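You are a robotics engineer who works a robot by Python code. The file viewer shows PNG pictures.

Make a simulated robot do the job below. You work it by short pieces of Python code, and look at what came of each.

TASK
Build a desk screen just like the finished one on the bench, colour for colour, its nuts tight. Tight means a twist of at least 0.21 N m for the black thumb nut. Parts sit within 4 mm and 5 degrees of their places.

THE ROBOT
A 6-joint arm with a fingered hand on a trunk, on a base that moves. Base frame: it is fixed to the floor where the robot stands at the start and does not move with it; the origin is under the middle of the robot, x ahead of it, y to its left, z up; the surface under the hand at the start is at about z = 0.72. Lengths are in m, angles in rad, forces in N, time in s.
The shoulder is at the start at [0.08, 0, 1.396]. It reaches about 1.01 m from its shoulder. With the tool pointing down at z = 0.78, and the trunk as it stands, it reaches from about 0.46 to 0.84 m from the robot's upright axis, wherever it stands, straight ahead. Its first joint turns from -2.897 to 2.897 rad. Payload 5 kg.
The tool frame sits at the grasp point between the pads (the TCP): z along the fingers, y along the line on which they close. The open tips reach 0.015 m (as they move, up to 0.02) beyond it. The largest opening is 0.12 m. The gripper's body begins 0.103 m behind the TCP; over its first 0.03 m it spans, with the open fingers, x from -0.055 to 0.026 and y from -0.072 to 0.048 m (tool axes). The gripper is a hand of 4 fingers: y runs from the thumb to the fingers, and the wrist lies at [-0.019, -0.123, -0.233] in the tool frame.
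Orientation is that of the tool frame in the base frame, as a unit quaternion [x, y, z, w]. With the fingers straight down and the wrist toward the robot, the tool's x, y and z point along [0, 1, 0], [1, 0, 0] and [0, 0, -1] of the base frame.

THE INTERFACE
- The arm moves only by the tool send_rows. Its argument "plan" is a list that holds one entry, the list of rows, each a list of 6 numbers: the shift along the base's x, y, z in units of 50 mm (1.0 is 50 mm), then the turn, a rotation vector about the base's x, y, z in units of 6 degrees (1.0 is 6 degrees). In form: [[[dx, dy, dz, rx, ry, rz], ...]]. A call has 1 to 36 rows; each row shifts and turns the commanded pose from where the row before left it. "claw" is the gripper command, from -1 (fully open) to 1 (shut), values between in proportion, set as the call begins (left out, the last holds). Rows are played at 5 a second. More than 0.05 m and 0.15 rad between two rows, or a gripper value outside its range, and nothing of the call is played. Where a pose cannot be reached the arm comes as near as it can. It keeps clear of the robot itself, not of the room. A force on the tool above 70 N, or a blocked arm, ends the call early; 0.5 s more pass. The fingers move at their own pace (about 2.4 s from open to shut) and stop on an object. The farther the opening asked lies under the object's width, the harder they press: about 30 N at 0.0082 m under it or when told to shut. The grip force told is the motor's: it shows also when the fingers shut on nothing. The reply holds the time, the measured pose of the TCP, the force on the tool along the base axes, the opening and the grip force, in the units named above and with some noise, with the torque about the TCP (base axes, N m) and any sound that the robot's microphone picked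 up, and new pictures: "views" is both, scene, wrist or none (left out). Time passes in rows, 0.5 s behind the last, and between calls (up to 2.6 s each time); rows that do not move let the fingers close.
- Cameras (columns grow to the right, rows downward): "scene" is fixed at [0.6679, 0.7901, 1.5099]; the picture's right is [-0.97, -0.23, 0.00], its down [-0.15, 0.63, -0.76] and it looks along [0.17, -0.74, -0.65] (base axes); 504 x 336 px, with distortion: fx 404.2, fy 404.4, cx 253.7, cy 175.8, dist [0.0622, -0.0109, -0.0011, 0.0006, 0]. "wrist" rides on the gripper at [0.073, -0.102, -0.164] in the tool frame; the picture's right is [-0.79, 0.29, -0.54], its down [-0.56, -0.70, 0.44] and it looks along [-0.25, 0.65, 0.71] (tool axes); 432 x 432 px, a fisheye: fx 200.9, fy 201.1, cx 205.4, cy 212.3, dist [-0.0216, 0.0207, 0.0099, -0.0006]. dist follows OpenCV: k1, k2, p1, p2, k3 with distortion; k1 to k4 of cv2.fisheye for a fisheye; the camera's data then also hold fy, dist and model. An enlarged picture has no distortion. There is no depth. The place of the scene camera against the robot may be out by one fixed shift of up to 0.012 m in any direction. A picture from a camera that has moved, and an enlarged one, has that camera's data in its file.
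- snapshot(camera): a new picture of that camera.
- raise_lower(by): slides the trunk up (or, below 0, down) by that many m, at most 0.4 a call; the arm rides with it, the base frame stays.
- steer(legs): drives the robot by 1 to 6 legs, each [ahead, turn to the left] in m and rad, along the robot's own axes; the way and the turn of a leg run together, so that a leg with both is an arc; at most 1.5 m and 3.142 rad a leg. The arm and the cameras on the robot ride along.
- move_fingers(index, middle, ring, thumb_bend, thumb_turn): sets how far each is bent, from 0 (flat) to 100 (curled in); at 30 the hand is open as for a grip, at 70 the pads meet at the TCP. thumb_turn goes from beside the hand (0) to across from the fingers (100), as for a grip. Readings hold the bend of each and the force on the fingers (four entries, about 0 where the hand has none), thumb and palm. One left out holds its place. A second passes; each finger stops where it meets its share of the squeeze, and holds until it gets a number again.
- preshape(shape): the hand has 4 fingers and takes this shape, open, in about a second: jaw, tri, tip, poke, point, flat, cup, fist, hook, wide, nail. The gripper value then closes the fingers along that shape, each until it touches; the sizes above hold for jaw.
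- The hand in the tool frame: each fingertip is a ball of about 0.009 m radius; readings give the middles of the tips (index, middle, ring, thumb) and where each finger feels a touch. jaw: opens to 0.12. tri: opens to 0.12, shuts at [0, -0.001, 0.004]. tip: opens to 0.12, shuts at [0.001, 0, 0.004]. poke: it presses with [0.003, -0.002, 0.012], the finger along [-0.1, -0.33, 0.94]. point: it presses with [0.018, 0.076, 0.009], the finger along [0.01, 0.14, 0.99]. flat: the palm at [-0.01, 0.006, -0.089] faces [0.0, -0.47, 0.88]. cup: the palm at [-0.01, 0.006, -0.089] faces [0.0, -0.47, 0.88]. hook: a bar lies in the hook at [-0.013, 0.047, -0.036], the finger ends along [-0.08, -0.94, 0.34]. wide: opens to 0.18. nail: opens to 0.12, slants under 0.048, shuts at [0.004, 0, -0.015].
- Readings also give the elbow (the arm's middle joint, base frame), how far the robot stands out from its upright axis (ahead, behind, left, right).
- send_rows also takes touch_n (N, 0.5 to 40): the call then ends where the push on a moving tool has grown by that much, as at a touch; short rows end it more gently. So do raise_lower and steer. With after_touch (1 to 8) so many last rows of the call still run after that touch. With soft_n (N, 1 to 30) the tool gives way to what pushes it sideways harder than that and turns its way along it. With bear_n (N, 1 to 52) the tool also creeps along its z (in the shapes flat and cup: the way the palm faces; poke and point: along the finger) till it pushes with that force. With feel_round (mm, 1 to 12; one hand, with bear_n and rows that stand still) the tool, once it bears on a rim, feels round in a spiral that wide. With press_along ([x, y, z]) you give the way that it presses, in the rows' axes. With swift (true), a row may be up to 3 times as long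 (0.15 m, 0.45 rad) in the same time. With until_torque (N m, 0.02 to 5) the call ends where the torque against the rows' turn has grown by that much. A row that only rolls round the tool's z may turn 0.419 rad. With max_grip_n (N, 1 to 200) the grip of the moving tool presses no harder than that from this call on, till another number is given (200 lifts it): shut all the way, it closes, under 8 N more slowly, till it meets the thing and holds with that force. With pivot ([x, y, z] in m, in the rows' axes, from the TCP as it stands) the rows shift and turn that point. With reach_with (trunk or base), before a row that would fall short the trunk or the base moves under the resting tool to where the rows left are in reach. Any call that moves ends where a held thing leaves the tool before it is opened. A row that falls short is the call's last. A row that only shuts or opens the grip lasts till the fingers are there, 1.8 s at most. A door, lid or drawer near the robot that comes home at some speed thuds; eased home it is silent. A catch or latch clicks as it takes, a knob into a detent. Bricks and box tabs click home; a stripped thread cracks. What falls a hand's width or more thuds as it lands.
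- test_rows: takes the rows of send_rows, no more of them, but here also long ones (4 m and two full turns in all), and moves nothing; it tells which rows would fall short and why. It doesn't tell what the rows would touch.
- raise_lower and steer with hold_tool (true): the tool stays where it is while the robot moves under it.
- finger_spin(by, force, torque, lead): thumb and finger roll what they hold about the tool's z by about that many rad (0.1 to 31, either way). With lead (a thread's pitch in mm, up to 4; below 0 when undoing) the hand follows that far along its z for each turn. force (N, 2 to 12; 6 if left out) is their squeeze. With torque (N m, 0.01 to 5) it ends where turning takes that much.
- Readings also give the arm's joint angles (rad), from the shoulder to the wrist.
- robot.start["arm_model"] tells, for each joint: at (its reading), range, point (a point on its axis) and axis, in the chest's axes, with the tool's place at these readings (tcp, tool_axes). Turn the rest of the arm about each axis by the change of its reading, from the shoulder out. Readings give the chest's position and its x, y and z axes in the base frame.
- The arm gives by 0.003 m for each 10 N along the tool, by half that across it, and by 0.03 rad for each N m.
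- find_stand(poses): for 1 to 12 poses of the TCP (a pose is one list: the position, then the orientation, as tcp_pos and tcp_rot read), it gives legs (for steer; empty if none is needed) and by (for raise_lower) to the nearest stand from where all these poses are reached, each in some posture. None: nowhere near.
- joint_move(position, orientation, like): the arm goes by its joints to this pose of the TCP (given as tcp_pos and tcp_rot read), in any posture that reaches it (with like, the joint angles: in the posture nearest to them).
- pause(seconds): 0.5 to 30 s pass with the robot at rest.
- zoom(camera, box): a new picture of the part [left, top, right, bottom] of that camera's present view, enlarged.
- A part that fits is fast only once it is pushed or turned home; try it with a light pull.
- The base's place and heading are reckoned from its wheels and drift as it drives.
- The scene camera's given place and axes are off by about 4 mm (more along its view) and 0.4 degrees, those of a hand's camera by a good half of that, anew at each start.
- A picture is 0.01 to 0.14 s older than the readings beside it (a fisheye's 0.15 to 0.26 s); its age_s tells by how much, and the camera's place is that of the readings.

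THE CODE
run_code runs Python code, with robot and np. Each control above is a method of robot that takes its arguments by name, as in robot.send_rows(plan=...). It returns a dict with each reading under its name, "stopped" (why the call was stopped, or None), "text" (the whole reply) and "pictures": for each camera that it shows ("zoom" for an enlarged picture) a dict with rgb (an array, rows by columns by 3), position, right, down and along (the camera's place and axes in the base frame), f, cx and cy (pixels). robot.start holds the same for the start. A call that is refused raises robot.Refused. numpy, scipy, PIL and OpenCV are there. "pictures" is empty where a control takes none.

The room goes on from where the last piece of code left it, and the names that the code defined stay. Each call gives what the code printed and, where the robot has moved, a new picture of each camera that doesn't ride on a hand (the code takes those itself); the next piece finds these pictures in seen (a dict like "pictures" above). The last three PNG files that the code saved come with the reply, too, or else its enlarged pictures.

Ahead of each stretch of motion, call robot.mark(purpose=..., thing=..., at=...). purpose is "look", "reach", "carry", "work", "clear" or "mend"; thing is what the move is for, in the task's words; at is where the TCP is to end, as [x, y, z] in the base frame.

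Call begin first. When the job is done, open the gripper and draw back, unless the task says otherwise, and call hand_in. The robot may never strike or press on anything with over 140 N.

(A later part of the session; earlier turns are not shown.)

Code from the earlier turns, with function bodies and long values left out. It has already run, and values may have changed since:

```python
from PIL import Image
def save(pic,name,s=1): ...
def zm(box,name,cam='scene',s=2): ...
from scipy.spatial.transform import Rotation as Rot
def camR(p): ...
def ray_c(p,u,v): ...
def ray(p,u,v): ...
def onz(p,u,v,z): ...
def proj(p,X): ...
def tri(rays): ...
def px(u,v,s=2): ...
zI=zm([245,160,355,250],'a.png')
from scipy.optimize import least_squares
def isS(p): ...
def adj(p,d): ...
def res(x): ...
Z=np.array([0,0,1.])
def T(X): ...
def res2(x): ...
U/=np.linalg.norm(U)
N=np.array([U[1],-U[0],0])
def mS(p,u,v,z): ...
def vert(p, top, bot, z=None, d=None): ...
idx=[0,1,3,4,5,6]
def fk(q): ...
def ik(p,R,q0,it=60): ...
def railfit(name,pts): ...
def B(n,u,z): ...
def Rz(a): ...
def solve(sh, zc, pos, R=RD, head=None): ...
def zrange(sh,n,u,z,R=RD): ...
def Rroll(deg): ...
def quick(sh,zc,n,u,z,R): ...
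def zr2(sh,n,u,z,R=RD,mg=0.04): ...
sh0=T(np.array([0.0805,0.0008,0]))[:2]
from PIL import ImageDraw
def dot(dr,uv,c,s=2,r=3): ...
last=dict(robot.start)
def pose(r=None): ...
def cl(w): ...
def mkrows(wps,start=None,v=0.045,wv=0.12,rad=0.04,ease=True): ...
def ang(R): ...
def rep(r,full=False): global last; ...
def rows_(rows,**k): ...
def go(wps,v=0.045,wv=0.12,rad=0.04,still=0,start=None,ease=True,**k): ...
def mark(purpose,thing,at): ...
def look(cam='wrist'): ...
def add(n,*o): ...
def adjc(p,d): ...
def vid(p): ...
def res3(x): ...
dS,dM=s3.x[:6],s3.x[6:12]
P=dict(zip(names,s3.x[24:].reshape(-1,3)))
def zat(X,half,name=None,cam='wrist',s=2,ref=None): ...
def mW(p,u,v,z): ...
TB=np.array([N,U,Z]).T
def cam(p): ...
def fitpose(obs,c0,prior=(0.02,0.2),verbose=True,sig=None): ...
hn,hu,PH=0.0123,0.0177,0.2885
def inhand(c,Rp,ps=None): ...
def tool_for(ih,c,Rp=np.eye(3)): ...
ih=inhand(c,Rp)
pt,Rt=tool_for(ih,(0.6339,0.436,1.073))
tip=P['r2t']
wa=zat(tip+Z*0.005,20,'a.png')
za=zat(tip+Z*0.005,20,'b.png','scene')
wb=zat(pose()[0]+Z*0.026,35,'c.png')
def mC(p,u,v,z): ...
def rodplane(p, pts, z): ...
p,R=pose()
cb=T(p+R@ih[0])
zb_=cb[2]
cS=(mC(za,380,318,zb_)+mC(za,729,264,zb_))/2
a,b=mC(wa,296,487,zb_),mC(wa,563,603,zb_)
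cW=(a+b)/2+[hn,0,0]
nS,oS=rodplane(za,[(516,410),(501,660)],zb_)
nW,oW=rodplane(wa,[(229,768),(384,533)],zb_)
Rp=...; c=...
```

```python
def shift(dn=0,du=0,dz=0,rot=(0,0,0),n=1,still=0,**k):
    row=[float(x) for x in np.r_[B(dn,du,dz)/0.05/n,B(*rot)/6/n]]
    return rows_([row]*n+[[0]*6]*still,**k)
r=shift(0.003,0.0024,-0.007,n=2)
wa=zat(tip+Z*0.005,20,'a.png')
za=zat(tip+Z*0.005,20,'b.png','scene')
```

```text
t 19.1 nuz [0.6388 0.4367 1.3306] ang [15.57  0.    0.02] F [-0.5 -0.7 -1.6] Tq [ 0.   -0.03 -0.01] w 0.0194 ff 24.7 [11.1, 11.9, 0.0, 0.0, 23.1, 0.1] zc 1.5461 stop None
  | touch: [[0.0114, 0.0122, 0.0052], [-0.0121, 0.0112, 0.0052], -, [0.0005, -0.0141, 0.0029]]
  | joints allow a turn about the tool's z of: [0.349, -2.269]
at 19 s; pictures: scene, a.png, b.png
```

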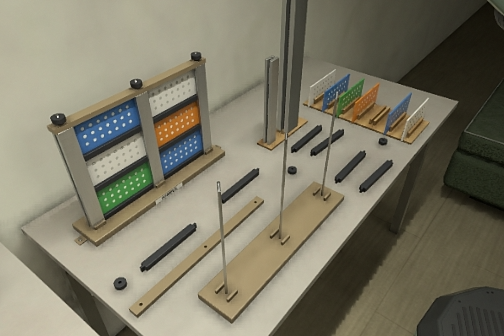

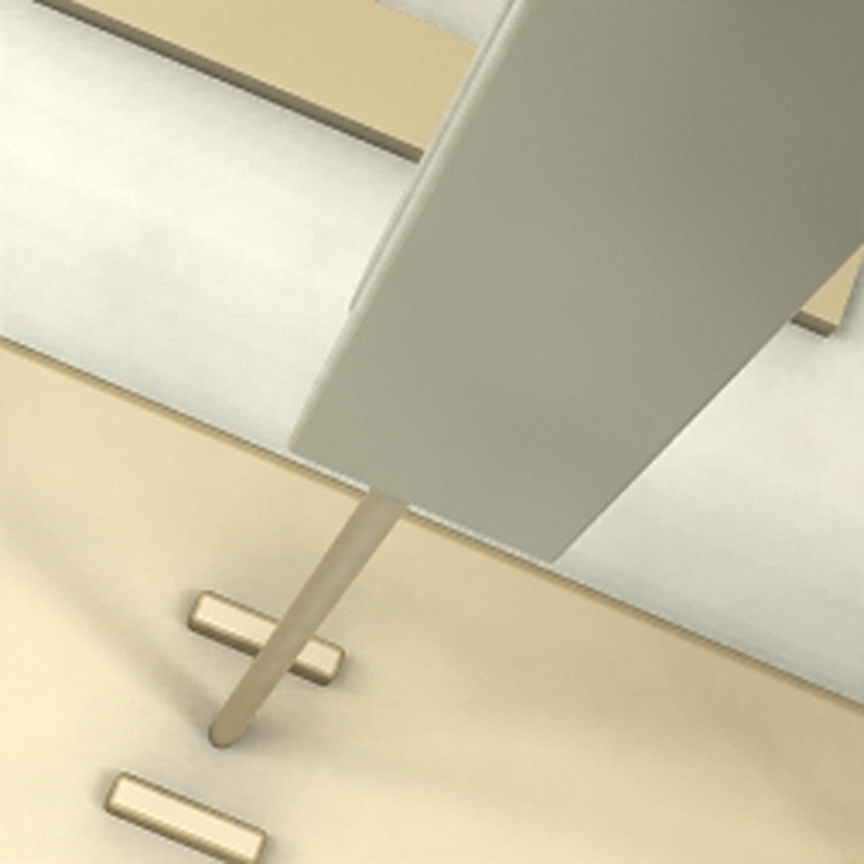

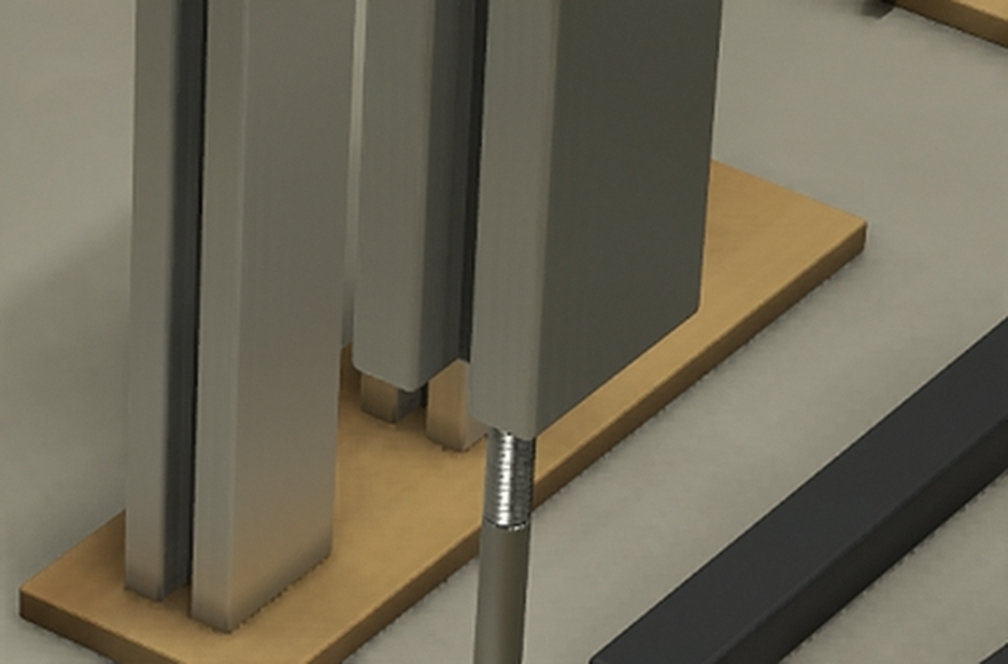

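```python
def footoff(zb_,sFL,sNR,srod,wNL,wNR,wrod):
    cS=(mC(za,*sFL,zb_)+mC(za,*sNR,zb_))/2
    cW=(mC(wa,*wNL,zb_)+mC(wa,*wNR,zb_))/2+[hn,0,0]
    nS,oS=rodplane(za,srod,zb_);nW,oW=rodplane(wa,wrod,zb_)
    off=np.linalg.solve([nS,nW],[nS@cS[:2]-oS,nW@cW[:2]-oW]);print('scene',cS,'wrist',cW,'rod',np.linalg.solve([nS,nW],[oS,oW]),'offset',off);return off
off=footoff(1.0677,(353,366),(701,310),[(513,450),(501,660)],(289,447),(555,560),[(222,737),(390,498)])
if np.abs(off).max()<0.0012:
    r=rows_([[float(-B(off[0],off[1],0)[0]/0.05),float(-B(off[0],off[1],0)[1]/0.05),-0.02,0,0,0]]+[[0,0,-0.06,0,0,0]]*9,touch_n=1.5)
    za=zat(tip+Z*0.005,20,'b.png','scene')
```

```text
scene [0.6329 0.4354 1.0677] wrist [0.6347 0.4366 1.0677] rod [0.6326 0.4379] offset [-0.0009 -0.0005]
t 21.5 nuz [0.6394 0.439  1.3029] ang [15.57  0.    0.02] F [ 0.2 -0.1 -2.1] Tq [ 0.01  0.   -0.02] w 0.0194 ff 25.6 [11.1, 11.8, 0.0, 0.0, 22.9, 0.1] zc 1.5461 stop None
  | touch: [[0.0114, 0.0113, 0.0054], [-0.0116, 0.0109, 0.0049], -, [0.0007, -0.0143, 0.0027]]
  | joints allow a turn about the tool's z of: [0.524, -2.618]
at 22 s; pictures: scene, b.png
```

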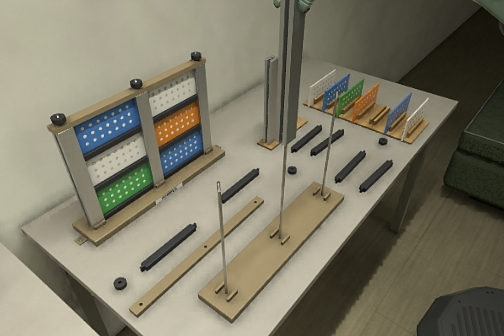

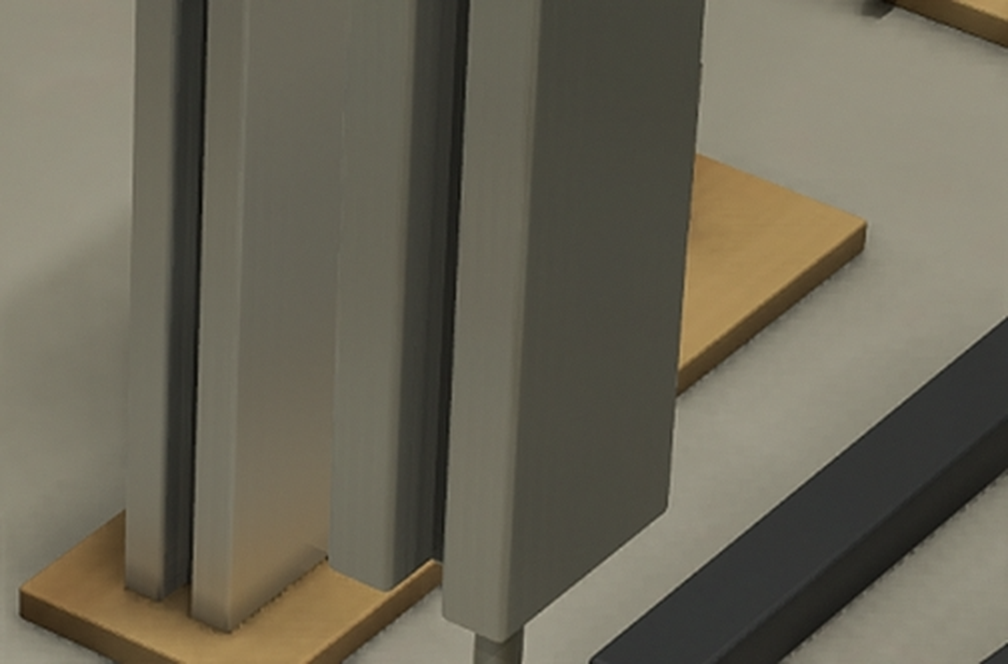

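```python
r=shift(0,-0.0015,-0.025,n=3)
r=rep(robot.raise_lower(by=-0.25))
r=rep(robot.pause(seconds=0.5))
za=zat(P['r2b']+Z*0.015,20,'b.png','scene')
wb=zat(pose()[0]+Z*0.026,35,'c.png')
```

```text
t 22.5 nuz [0.6402 0.4376 1.2789] ang [15.57  0.    0.02] F [ 0.3 -0.3 -2.1] Tq [ 0.01  0.04 -0.01] w 0.0194 ff 25.0 [11.3, 11.7, 0.1, 0.0, 23.0, 0.0] zc 1.5461 stop None
  | touch: [[0.0112, 0.0119, 0.005], [-0.0119, 0.0114, 0.005], -, [-0.0002, -0.0147, 0.0032]]
  | joints allow a turn about the tool's z of: [0.698, -2.618]
t 26.1 nuz [0.6382 0.4372 1.0299] ang [15.57  0.    0.02] F [-3.7  1.6 -1.5] Tq [-0.01 -0.    0.  ] w 0.0183 ff 25.2 [11.0, 11.4, 0.1, 0.0, 25.2, 0.0] zc 1.2975 stop None
  | touch: [[0.0121, 0.0108, 0.0034], [-0.0117, 0.0113, 0.0043], -, [0.0001, -0.0143, 0.003]]
t 26.6 nuz [0.6383 0.4372 1.0295] ang [15.56  0.    0.12] F [-4.7  0.7 -0.8] Tq [-0.01  0.03  0.04] w 0.0182 ff 25.0 [10.3, 10.6, 0.0, 0.0, 26.4, 0.0] zc 1.2976 stop None
  | mean force: [-3.74, 2.27, -0.69]
  | touch: [[0.0118, 0.0099, 0.0041], [-0.0122, 0.0103, 0.0037], -, [-0.0005, -0.0147, 0.0036]]
at 27 s; pictures: scene, b.png, c.png
```

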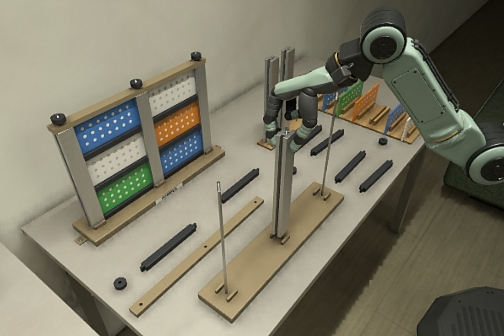

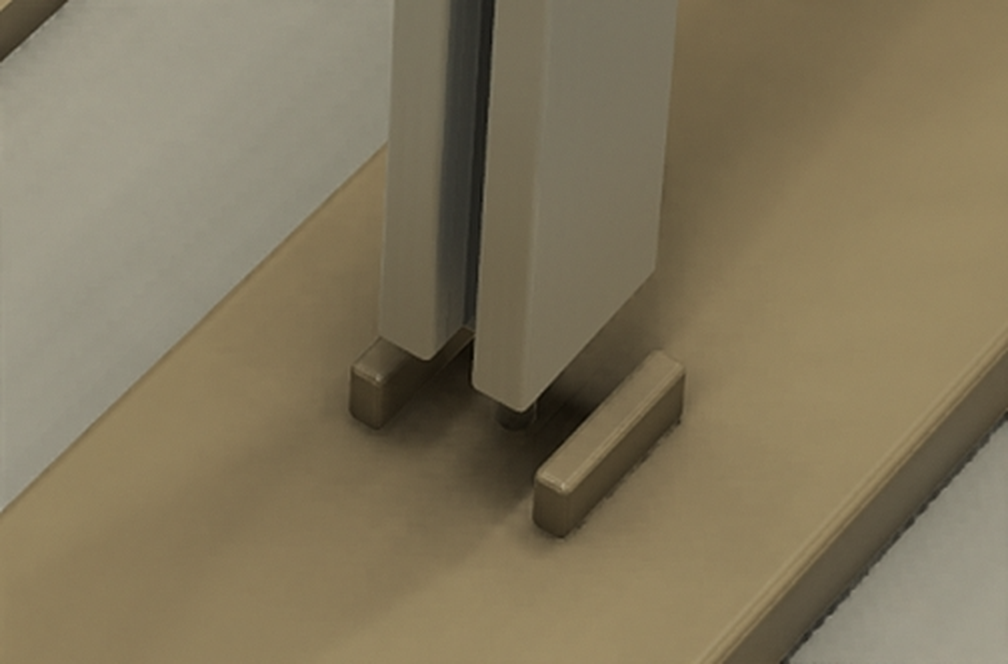

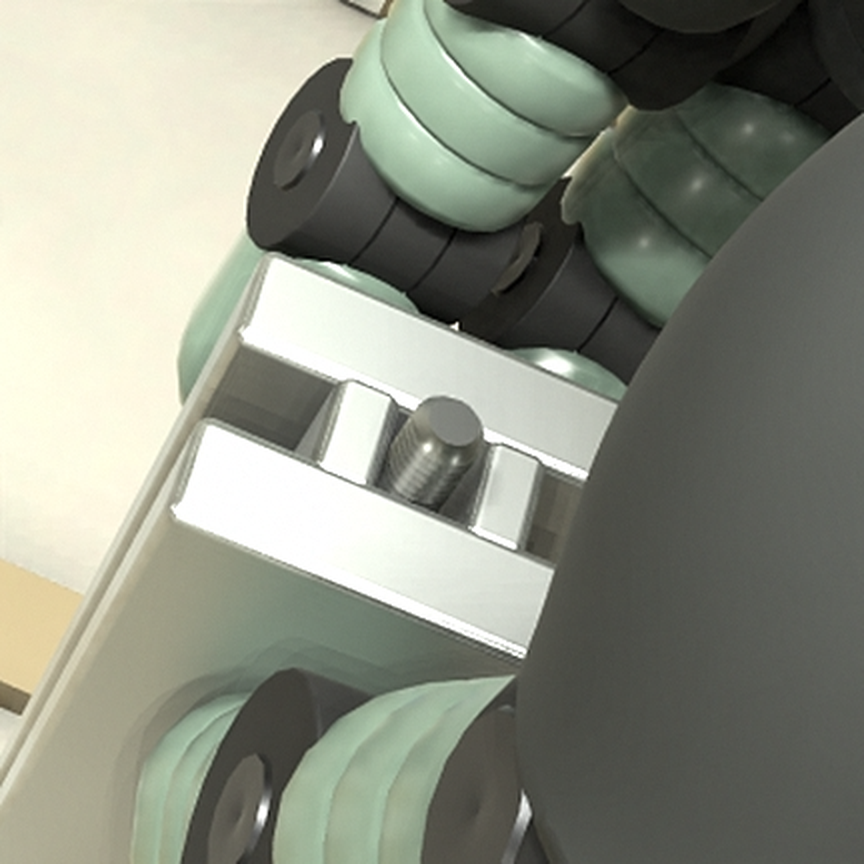

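```python
print('cleat now',mC(za,560,537,0.7414),' before',mC(zI,374,630,0.7414))
r=shift(-0.0016,0,-0.005,n=1,still=1)
r=shift(0,0,-0.024,n=8,touch_n=3)
za=zat(P['r2b']+Z*0.015,20,'b.png','scene')
zb2=zat(pose()[0]+Z*0.1,70,'a.png','scene')
```

```text
cleat now [0.6147 0.4512 0.7414]  before [0.6151 0.4516 0.7414]
t 27.1 nuz [0.6384 0.4369 1.0256] ang [15.57  0.    0.02] F [-2.5  1.7 -1.4] Tq [ 0.    0.02 -0.04] w 0.0183 ff 24.7 [11.3, 11.2, 0.0, 0.0, 25.0, 0.0] zc 1.2976 stop None
  | touch: [[0.0124, 0.011, 0.0053], [-0.0122, 0.0109, 0.0045], -, [0.0008, -0.015, 0.0027]]
  | joints allow a turn about the tool's z of: [0.698, -2.618]
t 29.3 nuz [0.6384 0.4359 1.0053] ang [15.57  0.    0.02] F [-0.2 -0.2 -2.1] Tq [-0.01 -0.04 -0.01] w 0.0183 ff 24.7 [11.7, 11.3, 0.0, 0.0, 23.8, 0.1] zc 1.2975 stop stopped in row 8: the force on the tool changed by as much as was asked; the commanded pose now lies on the row's line, as far along as the tool got
  | touch: [[0.0117, 0.0104, 0.0056], [-0.0123, 0.0108, 0.0055], -, [-0.0009, -0.0149, 0.0028]]
  | joints allow a turn about the tool's z of: [0.698, -2.618]
  | stopped in row 8: the force on the tool changed by as much as was asked; the commanded pose now lies on the row's line, as far along as the tool got
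at 29 s; pictures: scene, b.png, a.png
```

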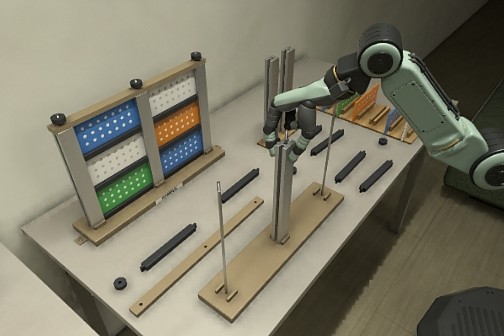

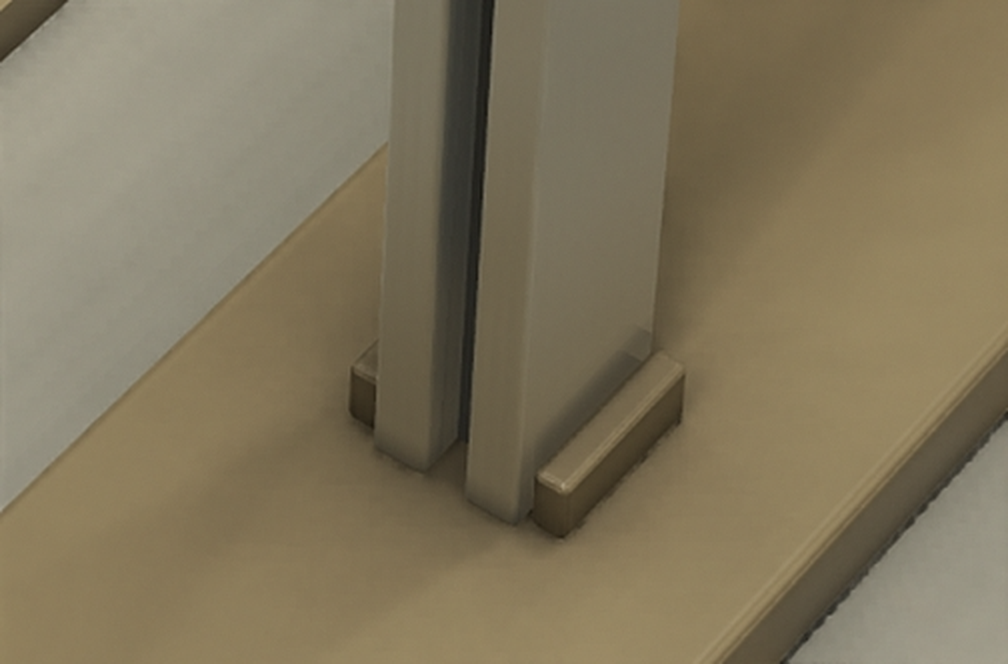

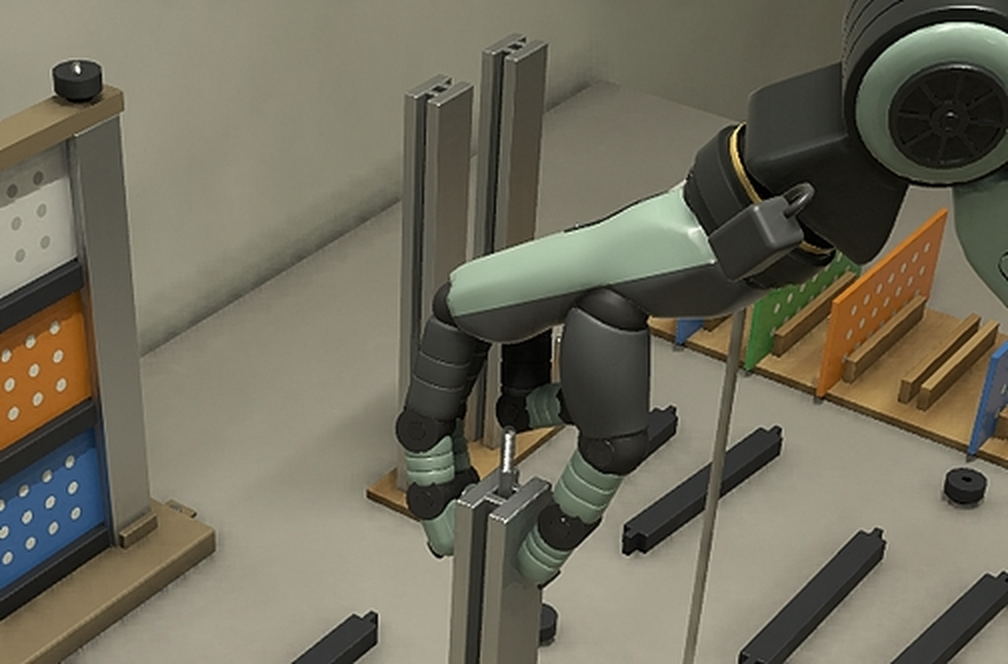

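```python
def armpts(r=None):
    r=last if r is None else r
    q=np.array(r['joint angles'])[idx];t,R,pts,axs=fk(q);C=np.array(r['chest axes']).T;c=np.array(r['chest position'])
    return pts@C.T+c,axs@C.T
zz=robot.zoom(camera='scene',box=[255,0,504,190])['pictures']['zoom']
def overlay(pic,name,pts=(),lines=(),s=2):
    im=Image.fromarray(pic['rgb']).resize((pic['rgb'].shape[1]*s,pic['rgb'].shape[0]*s),Image.LANCZOS);dr=ImageDraw.Draw(im);c=cam(pic)
    for X,col in pts: dot(dr,proj(c,X)[0],col,s,2)
    for a,b,col in lines:
        uv=(proj(c,np.linspace(a,b,8))+.5)*s-.5;dr.line([tuple(x) for x in uv],fill=col,width=1)
    im.save(name)
pts,axs=armpts();p,R=pose()
pp=[(pts[4]+axs[4]*k,'red' if k else 'yellow') for k in np.arange(-0.08,0.081,0.02).round(3)]+[(pts[2]+axs[2]*k,'red' if k else 'yellow') for k in np.arange(-0.08,0.081,0.02).round(3)]+[(p+R@np.array([0.073,-0.102,-0.164]),'cyan')]
overlay(zz,'a.png',pp,[(pts[2],pts[4],'yellow'),(pts[4],p,'yellow')])
zc_=zat(p+R@np.array([0.073,-0.102,-0.164]),25,None,'scene')
c0=p+R@np.array([0.073,-0.102,-0.164])
overlay(zc_,'b.png',[(c0,'cyan')],[(c0,c0+R[:,k]*0.02,col) for k,col in enumerate(['red','green','blue'])]+[(c0,c0-R@np.array([-0.25,0.65,0.71])*0.04,'white')])
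print(T(pts),T(axs))
```

```text
[[0.0732 0.0324 1.4026]
 [0.0731 0.0324 1.2976]
 [0.3042 0.2005 1.005 ]
 [0.3875 0.2611 1.0574]
 [0.5158 0.3545 1.2253]
 [0.558  0.3697 1.1714]] [[ 0.     -0.0001 -1.    ]
 [ 0.5885 -0.8085  0.0001]
 [ 0.5885 -0.8085  0.0001]
 [ 0.5556  0.4044  0.7264]
 [ 0.4718 -0.8728  0.125 ]
 [ 0.6016  0.2149 -0.7693]]
at 29 s; pictures: a.png, b.png
```

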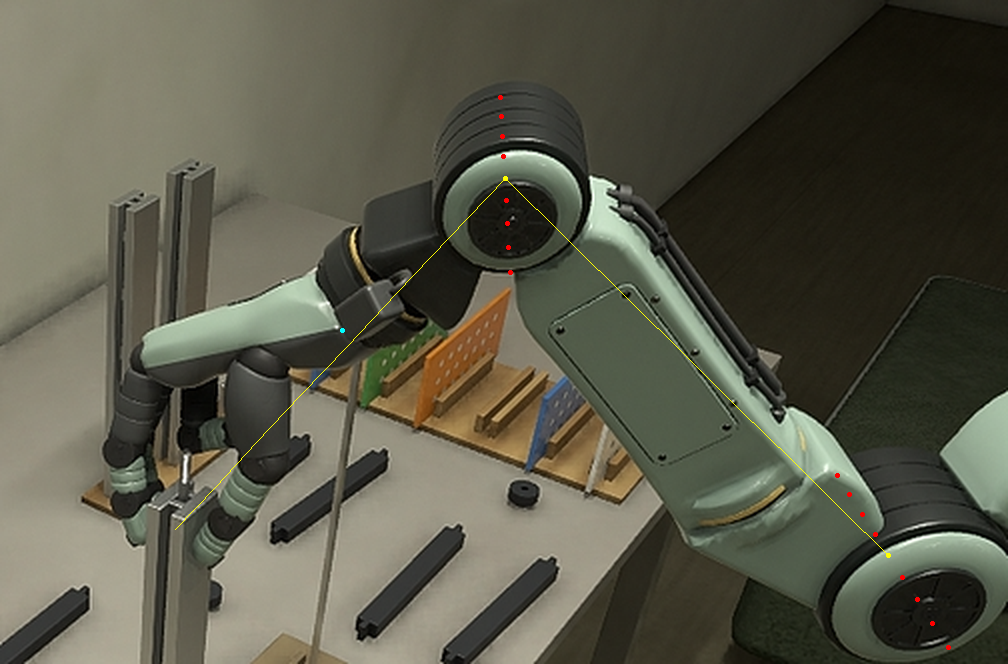

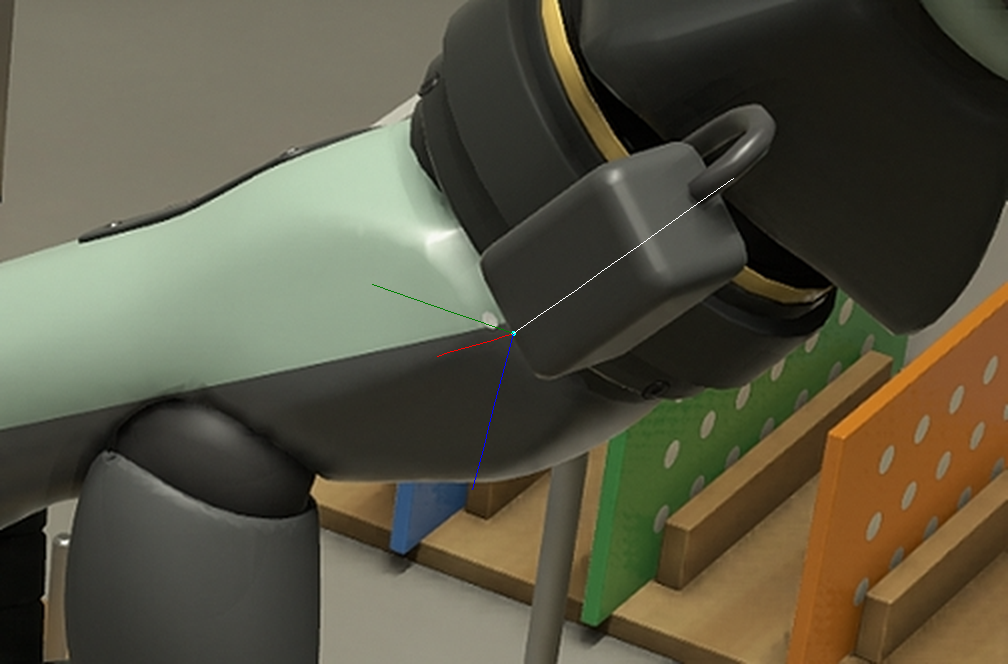

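```python
R35=Rroll(35)
p,R=pose()
mark('clear','post',p+Z*0.085)
r=rows_([[0]*6],claw=cl(0.048))
preM=B(0.9125,0.0246,1.09)
path=[(p+Z*0.095,R),(B(0.80,0.22,1.13),Rroll(25)),(preM,R35)]
t=robot.test_rows(plan=[mkrows(path,rad=0.025)])['text'];print(t)
if t.startswith('every'):
    mark('reach','post',B(0.9125,0.0246,0.992))
    r=go(path,rad=0.025,v=0.04)
    r=rep(robot.raise_lower(by=-0.04))
    wa=zat(B(0.911,0.027,1.018),40,'a.png')
```

```text
t 31.1 nuz [0.6385 0.436  1.0052] ang [15.57  0.    0.02] F [-0.6 -0.4 -0.1] Tq [ 0.    0.   -0.02] w 0.0479 ff 0.0 [0.0, 0.0, 0.0, 0.1, 0.0, 0.0] zc 1.2976 stop None
  | mean force: [0.04, 0.03, -0.11]
  | joints allow a turn about the tool's z of: [0.698, -2.618]
every row is in reach
fingertips at the last pose, as now bent (base frame): [[0.874, -0.363, 1.093], [0.866, -0.379, 1.08], [0.805, -0.415, 1.125], [0.808, -0.344, 1.088]]
t 34.8 nuz [0.9115 0.0221 1.0888] ang [34.83  0.23  0.36] F [0.4 0.5 0.7] Tq [ 0.01 -0.   -0.01] w 0.0479 ff 0.1 [0.1, 0.0, 0.0, 0.1, 0.0, 0.0] zc 1.2978 stop None
  | joints allow a turn about the tool's z of: [0.873, -0.175]
t 35.9 nuz [0.9124 0.0222 1.0476] ang [34.71 -0.13  0.3 ] F [0.  0.1 0.4] Tq [ 0.    0.   -0.05] w 0.0479 ff 0.1 [0.1, 0.0, 0.0, 0.1, 0.1, 0.0] zc 1.2591 stop None
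at 36 s; pictures: scene, a.png
```

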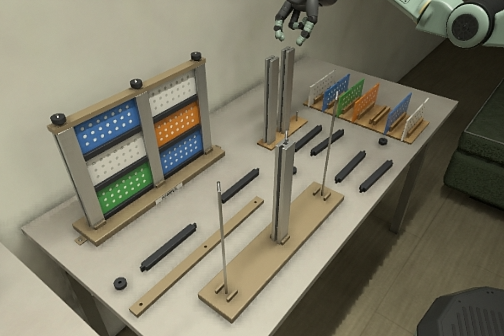

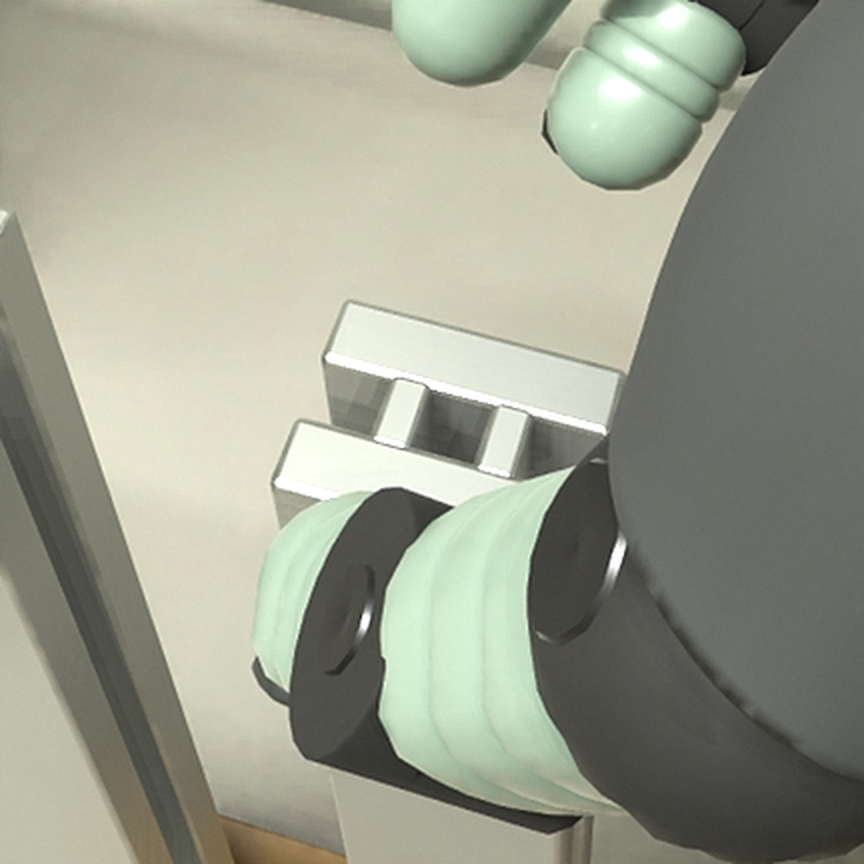

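```python
cs=[mC(wa,u,v,1.0178) for u,v in [(271,485),(346,298),(626,370)]];print(cs,(cs[0]+cs[2])/2)
cM=(cs[0]+cs[2])/2
tgt=B(cM[0]+0.0018,cM[1]-0.0023,0.992)
r=go([(tgt+Z*0.035,R35),(tgt,R35)],v=0.02,claw=cl(0.040))
r=rows_([[0]*6]*2,claw=1,max_grip_n=25)
print(r['fingertips'])
wb=zat(B(0.911,0.027,1.018),35,'a.png')
if r['gripper_width']>0.015:
    mark('carry','post',B(0.638,0.234,1.005))
    zg=pose()[0][2]
    r=shift(0,0,0.055,n=4,still=2)
    zQ=zm([255,90,335,150],'b.png')
```

```text
[array([0.896 , 0.0429, 1.0178]), array([0.9212, 0.0431, 1.0178]), array([0.9215, 0.0082, 1.0178])] [0.9088 0.0256 1.0178]
t 37.4 nuz [0.91   0.0231 0.9915] ang [35.27  0.24 -0.35] F [ 0.4  0.2 -0.4] Tq [-0.01 -0.    0.  ] w 0.0395 ff 0.0 [0.0, 0.0, 0.0, 0.0, 0.0, 0.0] zc 1.2591 stop None
  | joints allow a turn about the tool's z of: [0.873, -0.175]
t 38.9 nuz [0.9104 0.023  0.9916] ang [35.31  0.08 -0.35] F [0.  0.1 0.1] Tq [ 0.01 -0.02  0.  ] w 0.0222 ff 24.5 [10.6, 10.6, 0.0, 0.1, 20.9, 0.0] zc 1.2591 stop None
  | mean force: [0.0, 0.1, -0.15]
  | touch: [[0.0111, 0.0129, 0.0044], [-0.0121, 0.0131, 0.004], -, [-0.0001, -0.0132, 0.0034]]
  | joints allow a turn about the tool's z of: [0.873, -0.175]
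[[0.0115, 0.0191, 0.0042], [-0.0114, 0.0191, 0.0034], [-0.0327, -0.008, -0.0695], [0.0002, -0.0199, 0.0031]]
t 40.3 nuz [0.9092 0.0252 1.0453] ang [35.08  0.2  -0.31] F [-0.8  0.5 -2.3] Tq [ 0.01 -0.    0.02] w 0.021 ff 25.5 [10.7, 11.5, 0.0, 0.0, 22.1, 0.0] zc 1.2594 stop None
  | mean force: [0.07, -0.12, -1.8]
  | touch: [[0.0101, 0.0131, 0.0044], [-0.0108, 0.0131, 0.0043], -, [0.0, -0.0122, 0.0033]]
  | joints allow a turn about the tool's z of: [0.873, -0.175]
at 40 s; pictures: scene, a.png, b.png
```

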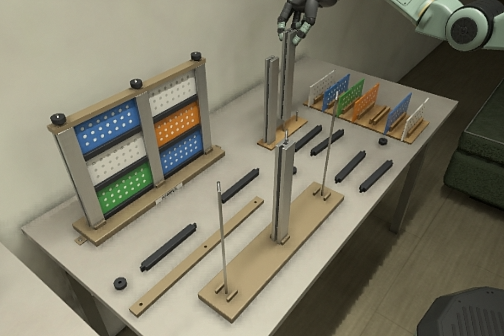

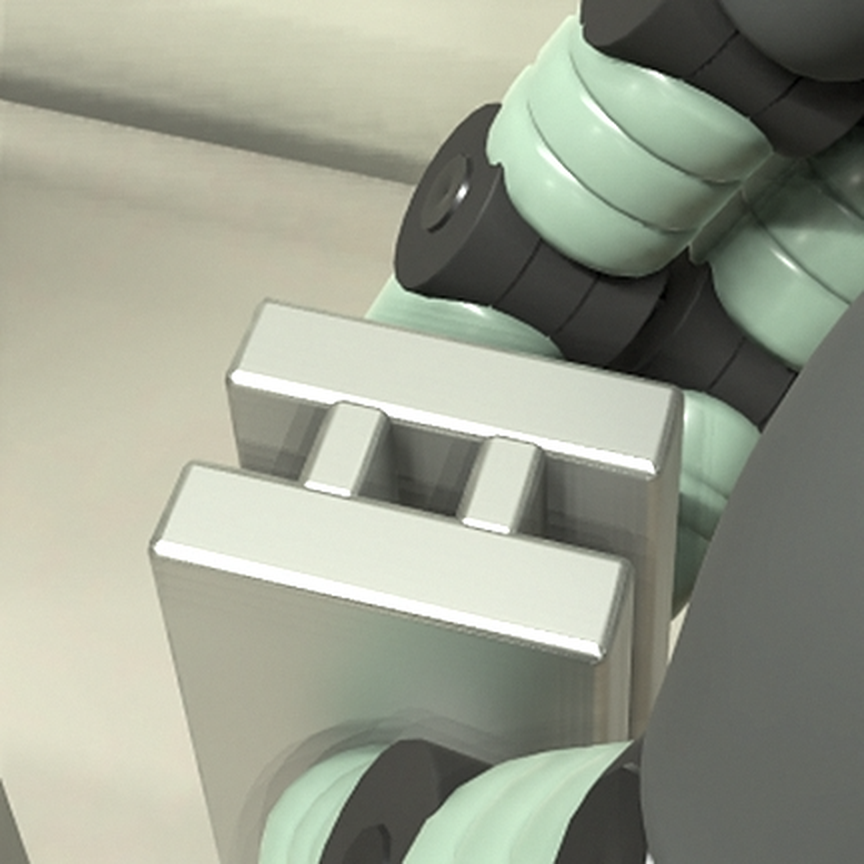

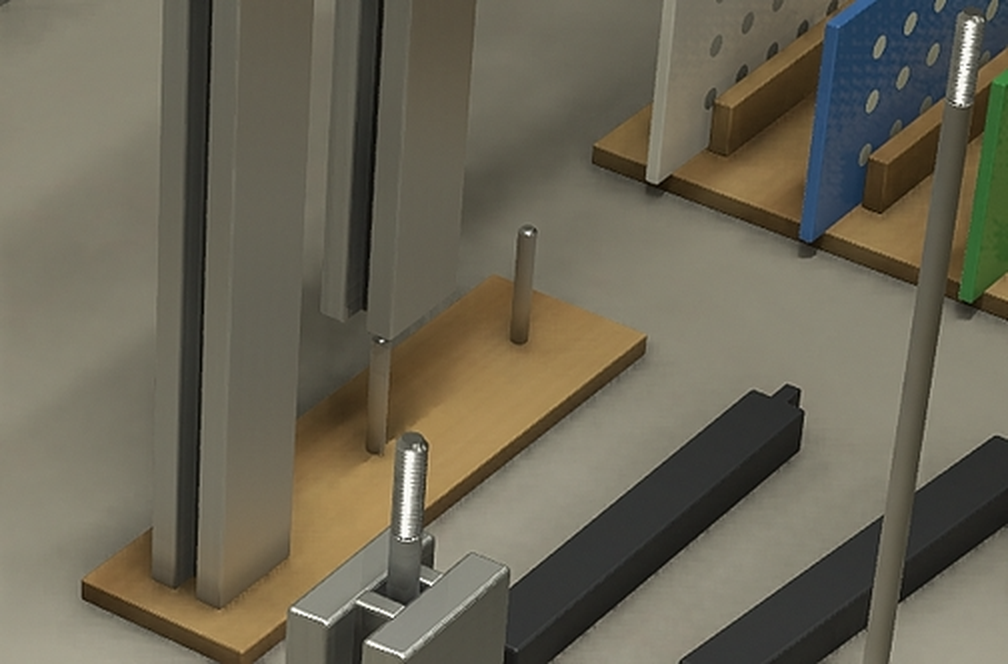

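```python
r=rep(robot.raise_lower(by=0.29))
p,R=pose()
wa=zat(p-Z*0.263,22,'a.png')
wb=zat(p+Z*0.026,35,'b.png')
za=zat(p-Z*0.25,22,'c.png','scene')
```

```text
t 44.7 nuz [0.911  0.0242 1.3357] ang [35.08  0.2  -0.31] F [-0.1  0.7 -1.9] Tq [-0.01 -0.02 -0.01] w 0.0211 ff 25.1 [10.2, 11.6, 0.0, 0.1, 21.9, 0.0] zc 1.5456 stop None
  | touch: [[0.0106, 0.0128, 0.0037], [-0.0123, 0.013, 0.0037], -, [0.0002, -0.0128, 0.0037]]
at 45 s; pictures: scene, a.png, b.png, c.png
```

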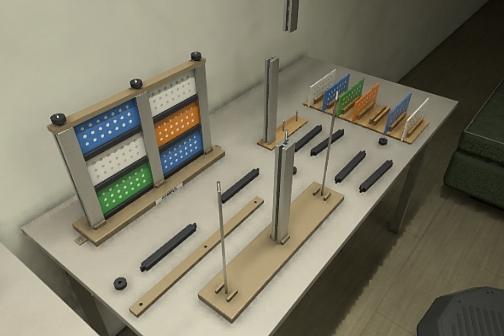

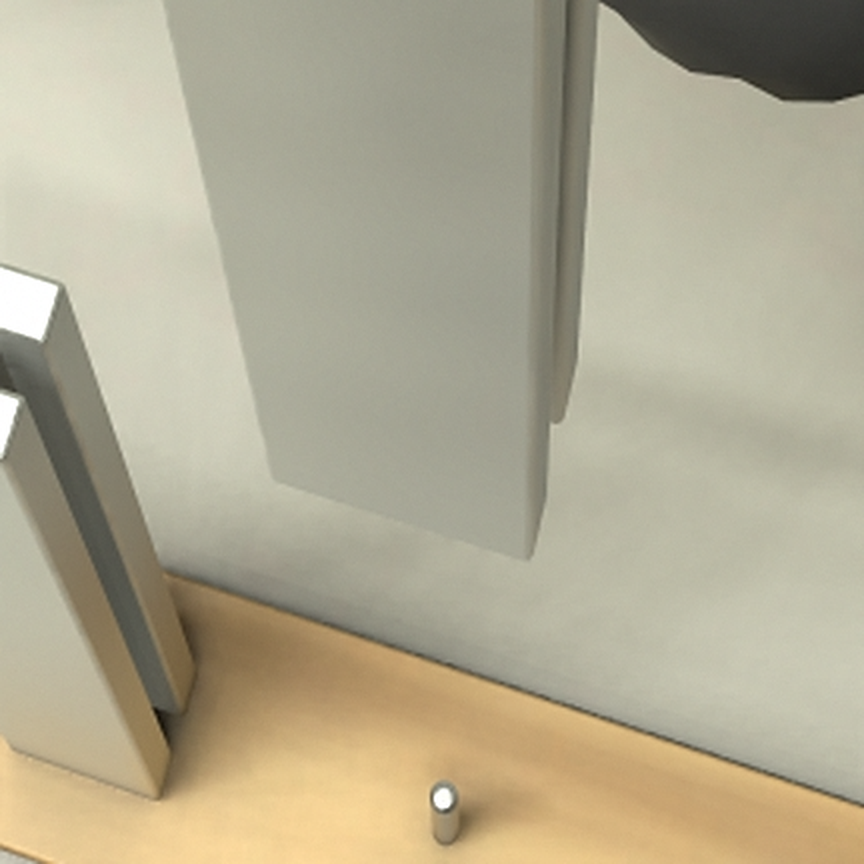

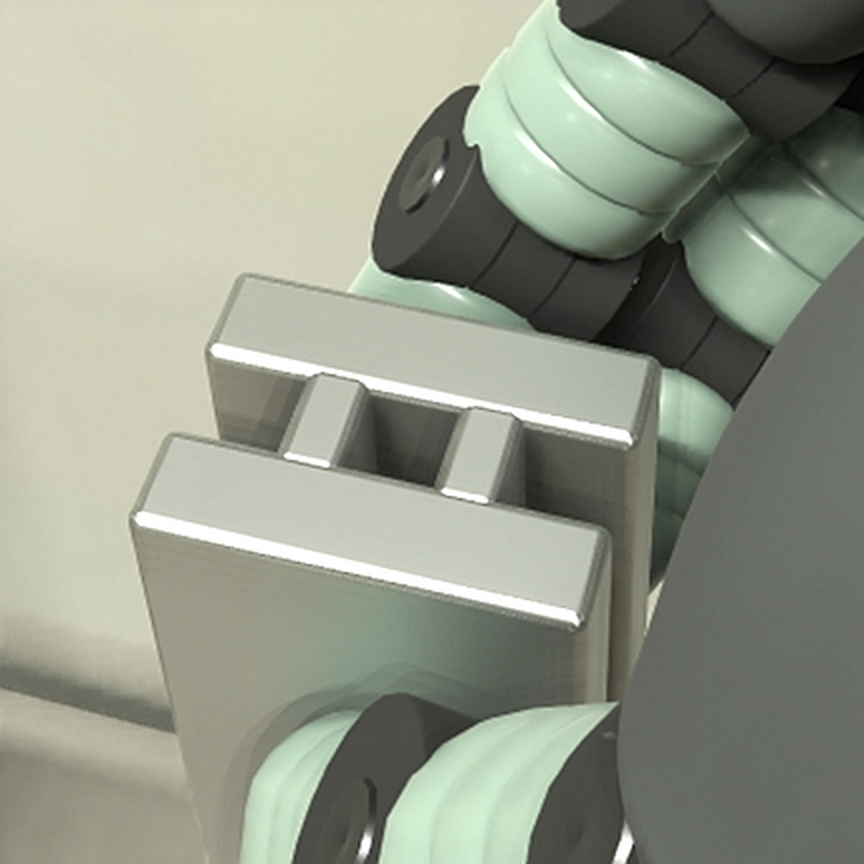

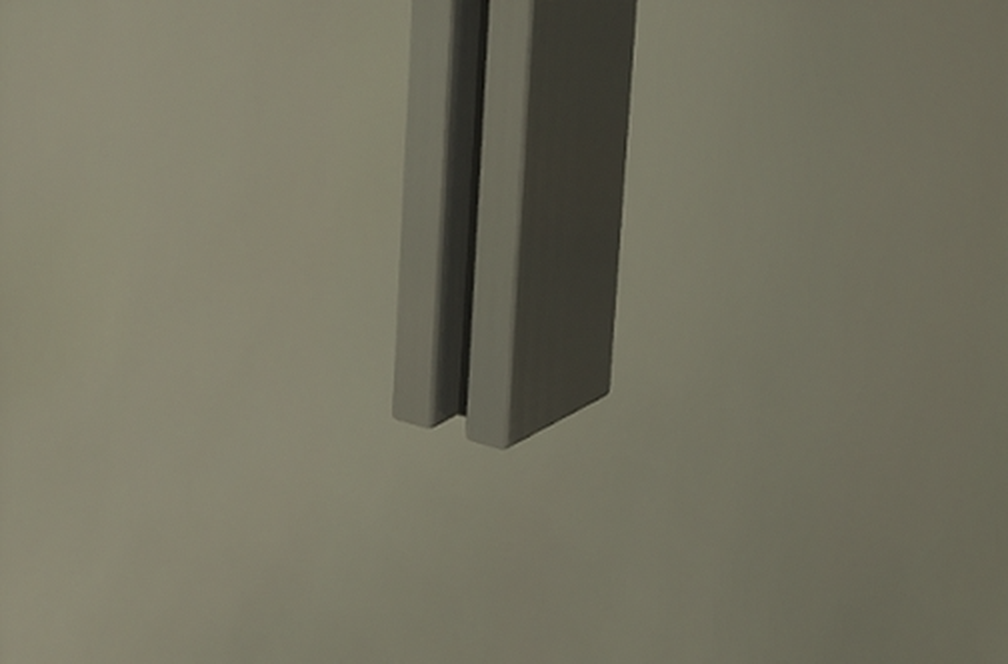

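```python
p,R=pose()
c,Rp=fitpose([((-hn,hu,0),wa,272,480),((-hn,-hu,0),wa,531,562),((hn,-hu,0),wa,578,358),((-hn,hu,PH),wb,128,523),((hn,hu,PH),wb,243,271),((-hn,-hu,PH),wb,583,632),((hn,-hu,PH),wb,661,356),
 ((hn,hu,0),za,391,419),((-hn,hu,0),za,507,450),((-hn,-hu,0),za,611,392)],T(p)-[0,0,0.263])
ih=inhand(c,Rp)
pt,Rt=tool_for(ih,(0.633,0.2365,1.070));print(T(pt),ang(Rt),quick(sh0,1.546,*T(pt),Rt)[:2])
path=[((p+pt)/2+Z*0.006,Rt),(pt+Z*0.008,Rt),(pt,Rt)]
t=robot.test_rows(plan=[mkrows(path,rad=0.1,v=0.04)])['text'];print(t)
if t.startswith('every'):
    r=go(path,rad=0.1,v=0.04,still=1)
    tip=P['r3t']
    wa=zat(tip+Z*0.0,20,'a.png')
    za=zat(tip+Z*0.0,18,'b.png','scene')
```

```text
centre [0.9101 0.0253 1.0725] lean(n,u,z) deg [-0.33 -0.14  0.62] res [0.7 0.8 1.2 1.1 1.6 1.7 2.  2.7 1.4 0.8]
[0.6346 0.2339 1.3332] [35.4054  0.1532 -0.9568] (np.float64(1.8938694920398882), np.float64(1.8713368299169422))
every row is in reach
fingertips at the last pose, as now bent (base frame): [[0.695, -0.05, 1.338], [0.687, -0.067, 1.325], [0.637, -0.115, 1.379], [0.655, -0.042, 1.332]]
t 48.0 nuz [0.6329 0.2328 1.3369] ang [35.34 -0.08 -0.77] F [-0.4  0.2 -2.6] Tq [-0.   -0.02  0.  ] w 0.0211 ff 24.8 [10.3, 11.7, 0.0, 0.0, 21.9, 0.0] zc 1.5466 stop None
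  | touch: [[0.0111, 0.0132, 0.004], [-0.0121, 0.0123, 0.0039], -, [0.0003, -0.0127, 0.0026]]
  | joints allow a turn about the tool's z of: [0.175, -1.92]
at 48 s; pictures: scene, a.png, b.png
```

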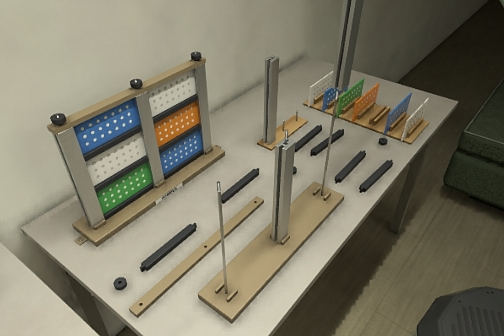

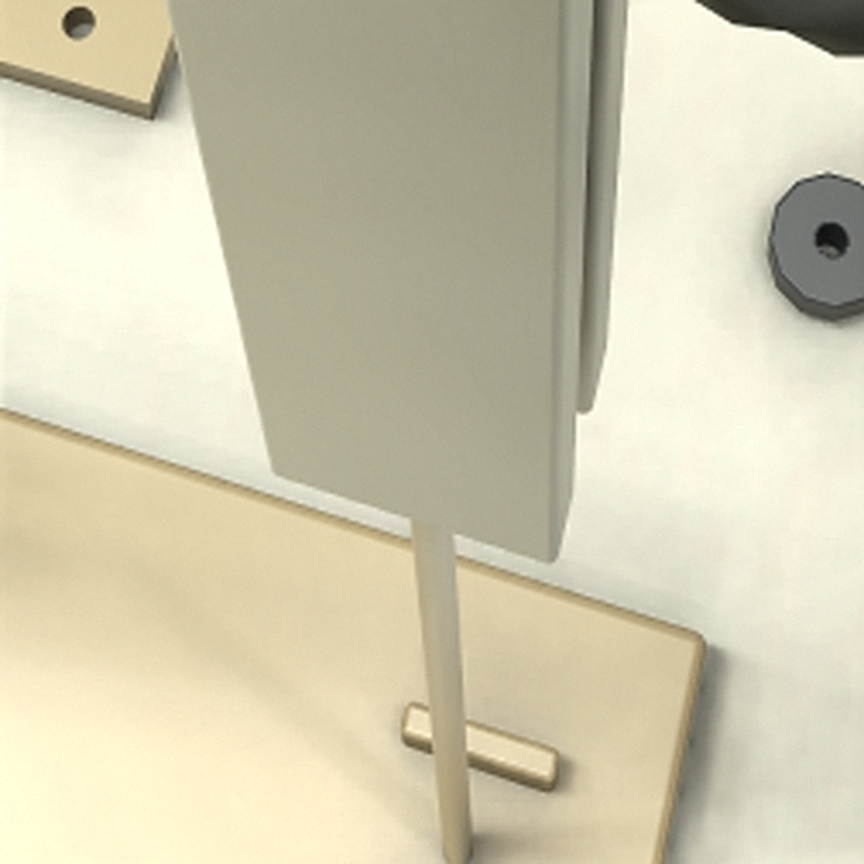

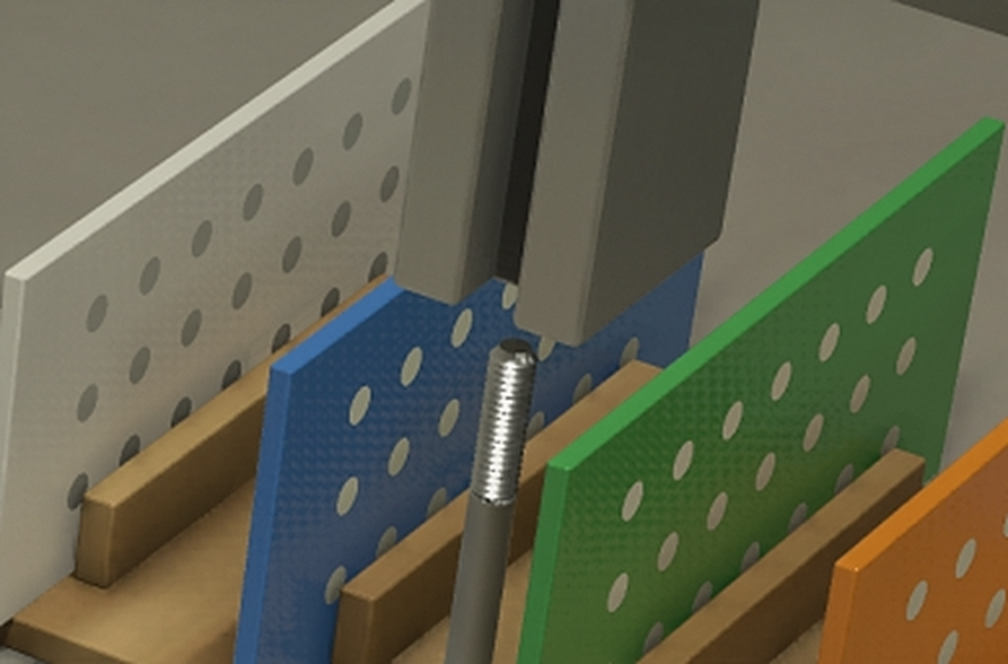

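```python
p,R=pose();cb=T(p+R@ih[0]);print(cb)
off=footoff(cb[2],(394,282),(721,240),[(514,360),(470,660)],(274,471),(556,564),[(457,852),(433,530)])
print('tip',tri([ray(cam(za),*px(515,347)),(P['r3t'],Z)]))
r=shift(-off[0],-off[1],1.0675-cb[2],n=2)
wa=zat(tip+Z*0.0,20,'a.png')
za=zat(tip+Z*0.0,18,'b.png','scene')
```

```text
[0.6326 0.2351 1.0737]
scene [0.6308 0.2339 1.0737] wrist [0.6317 0.2349 1.0737] rod [0.6329 0.2377] offset [-0.0024 -0.0032]
tip (array([ 0.6743, -0.0507,  1.0622]), [0.0001, 0.0001])
t 48.8 nuz [0.6339 0.2362 1.3305] ang [35.31  0.08 -0.77] F [ 0.7 -1.3 -1.3] Tq [ 0.   -0.01  0.01] w 0.0211 ff 24.8 [10.2, 11.6, 0.0, 0.0, 21.9, 0.1] zc 1.5466 stop None
  | touch: [[0.0112, 0.013, 0.0038], [-0.0117, 0.0131, 0.0045], -, [0.0002, -0.0126, 0.0027]]
  | joints allow a turn about the tool's z of: [0.175, -1.92]
at 49 s; pictures: scene, a.png, b.png
```

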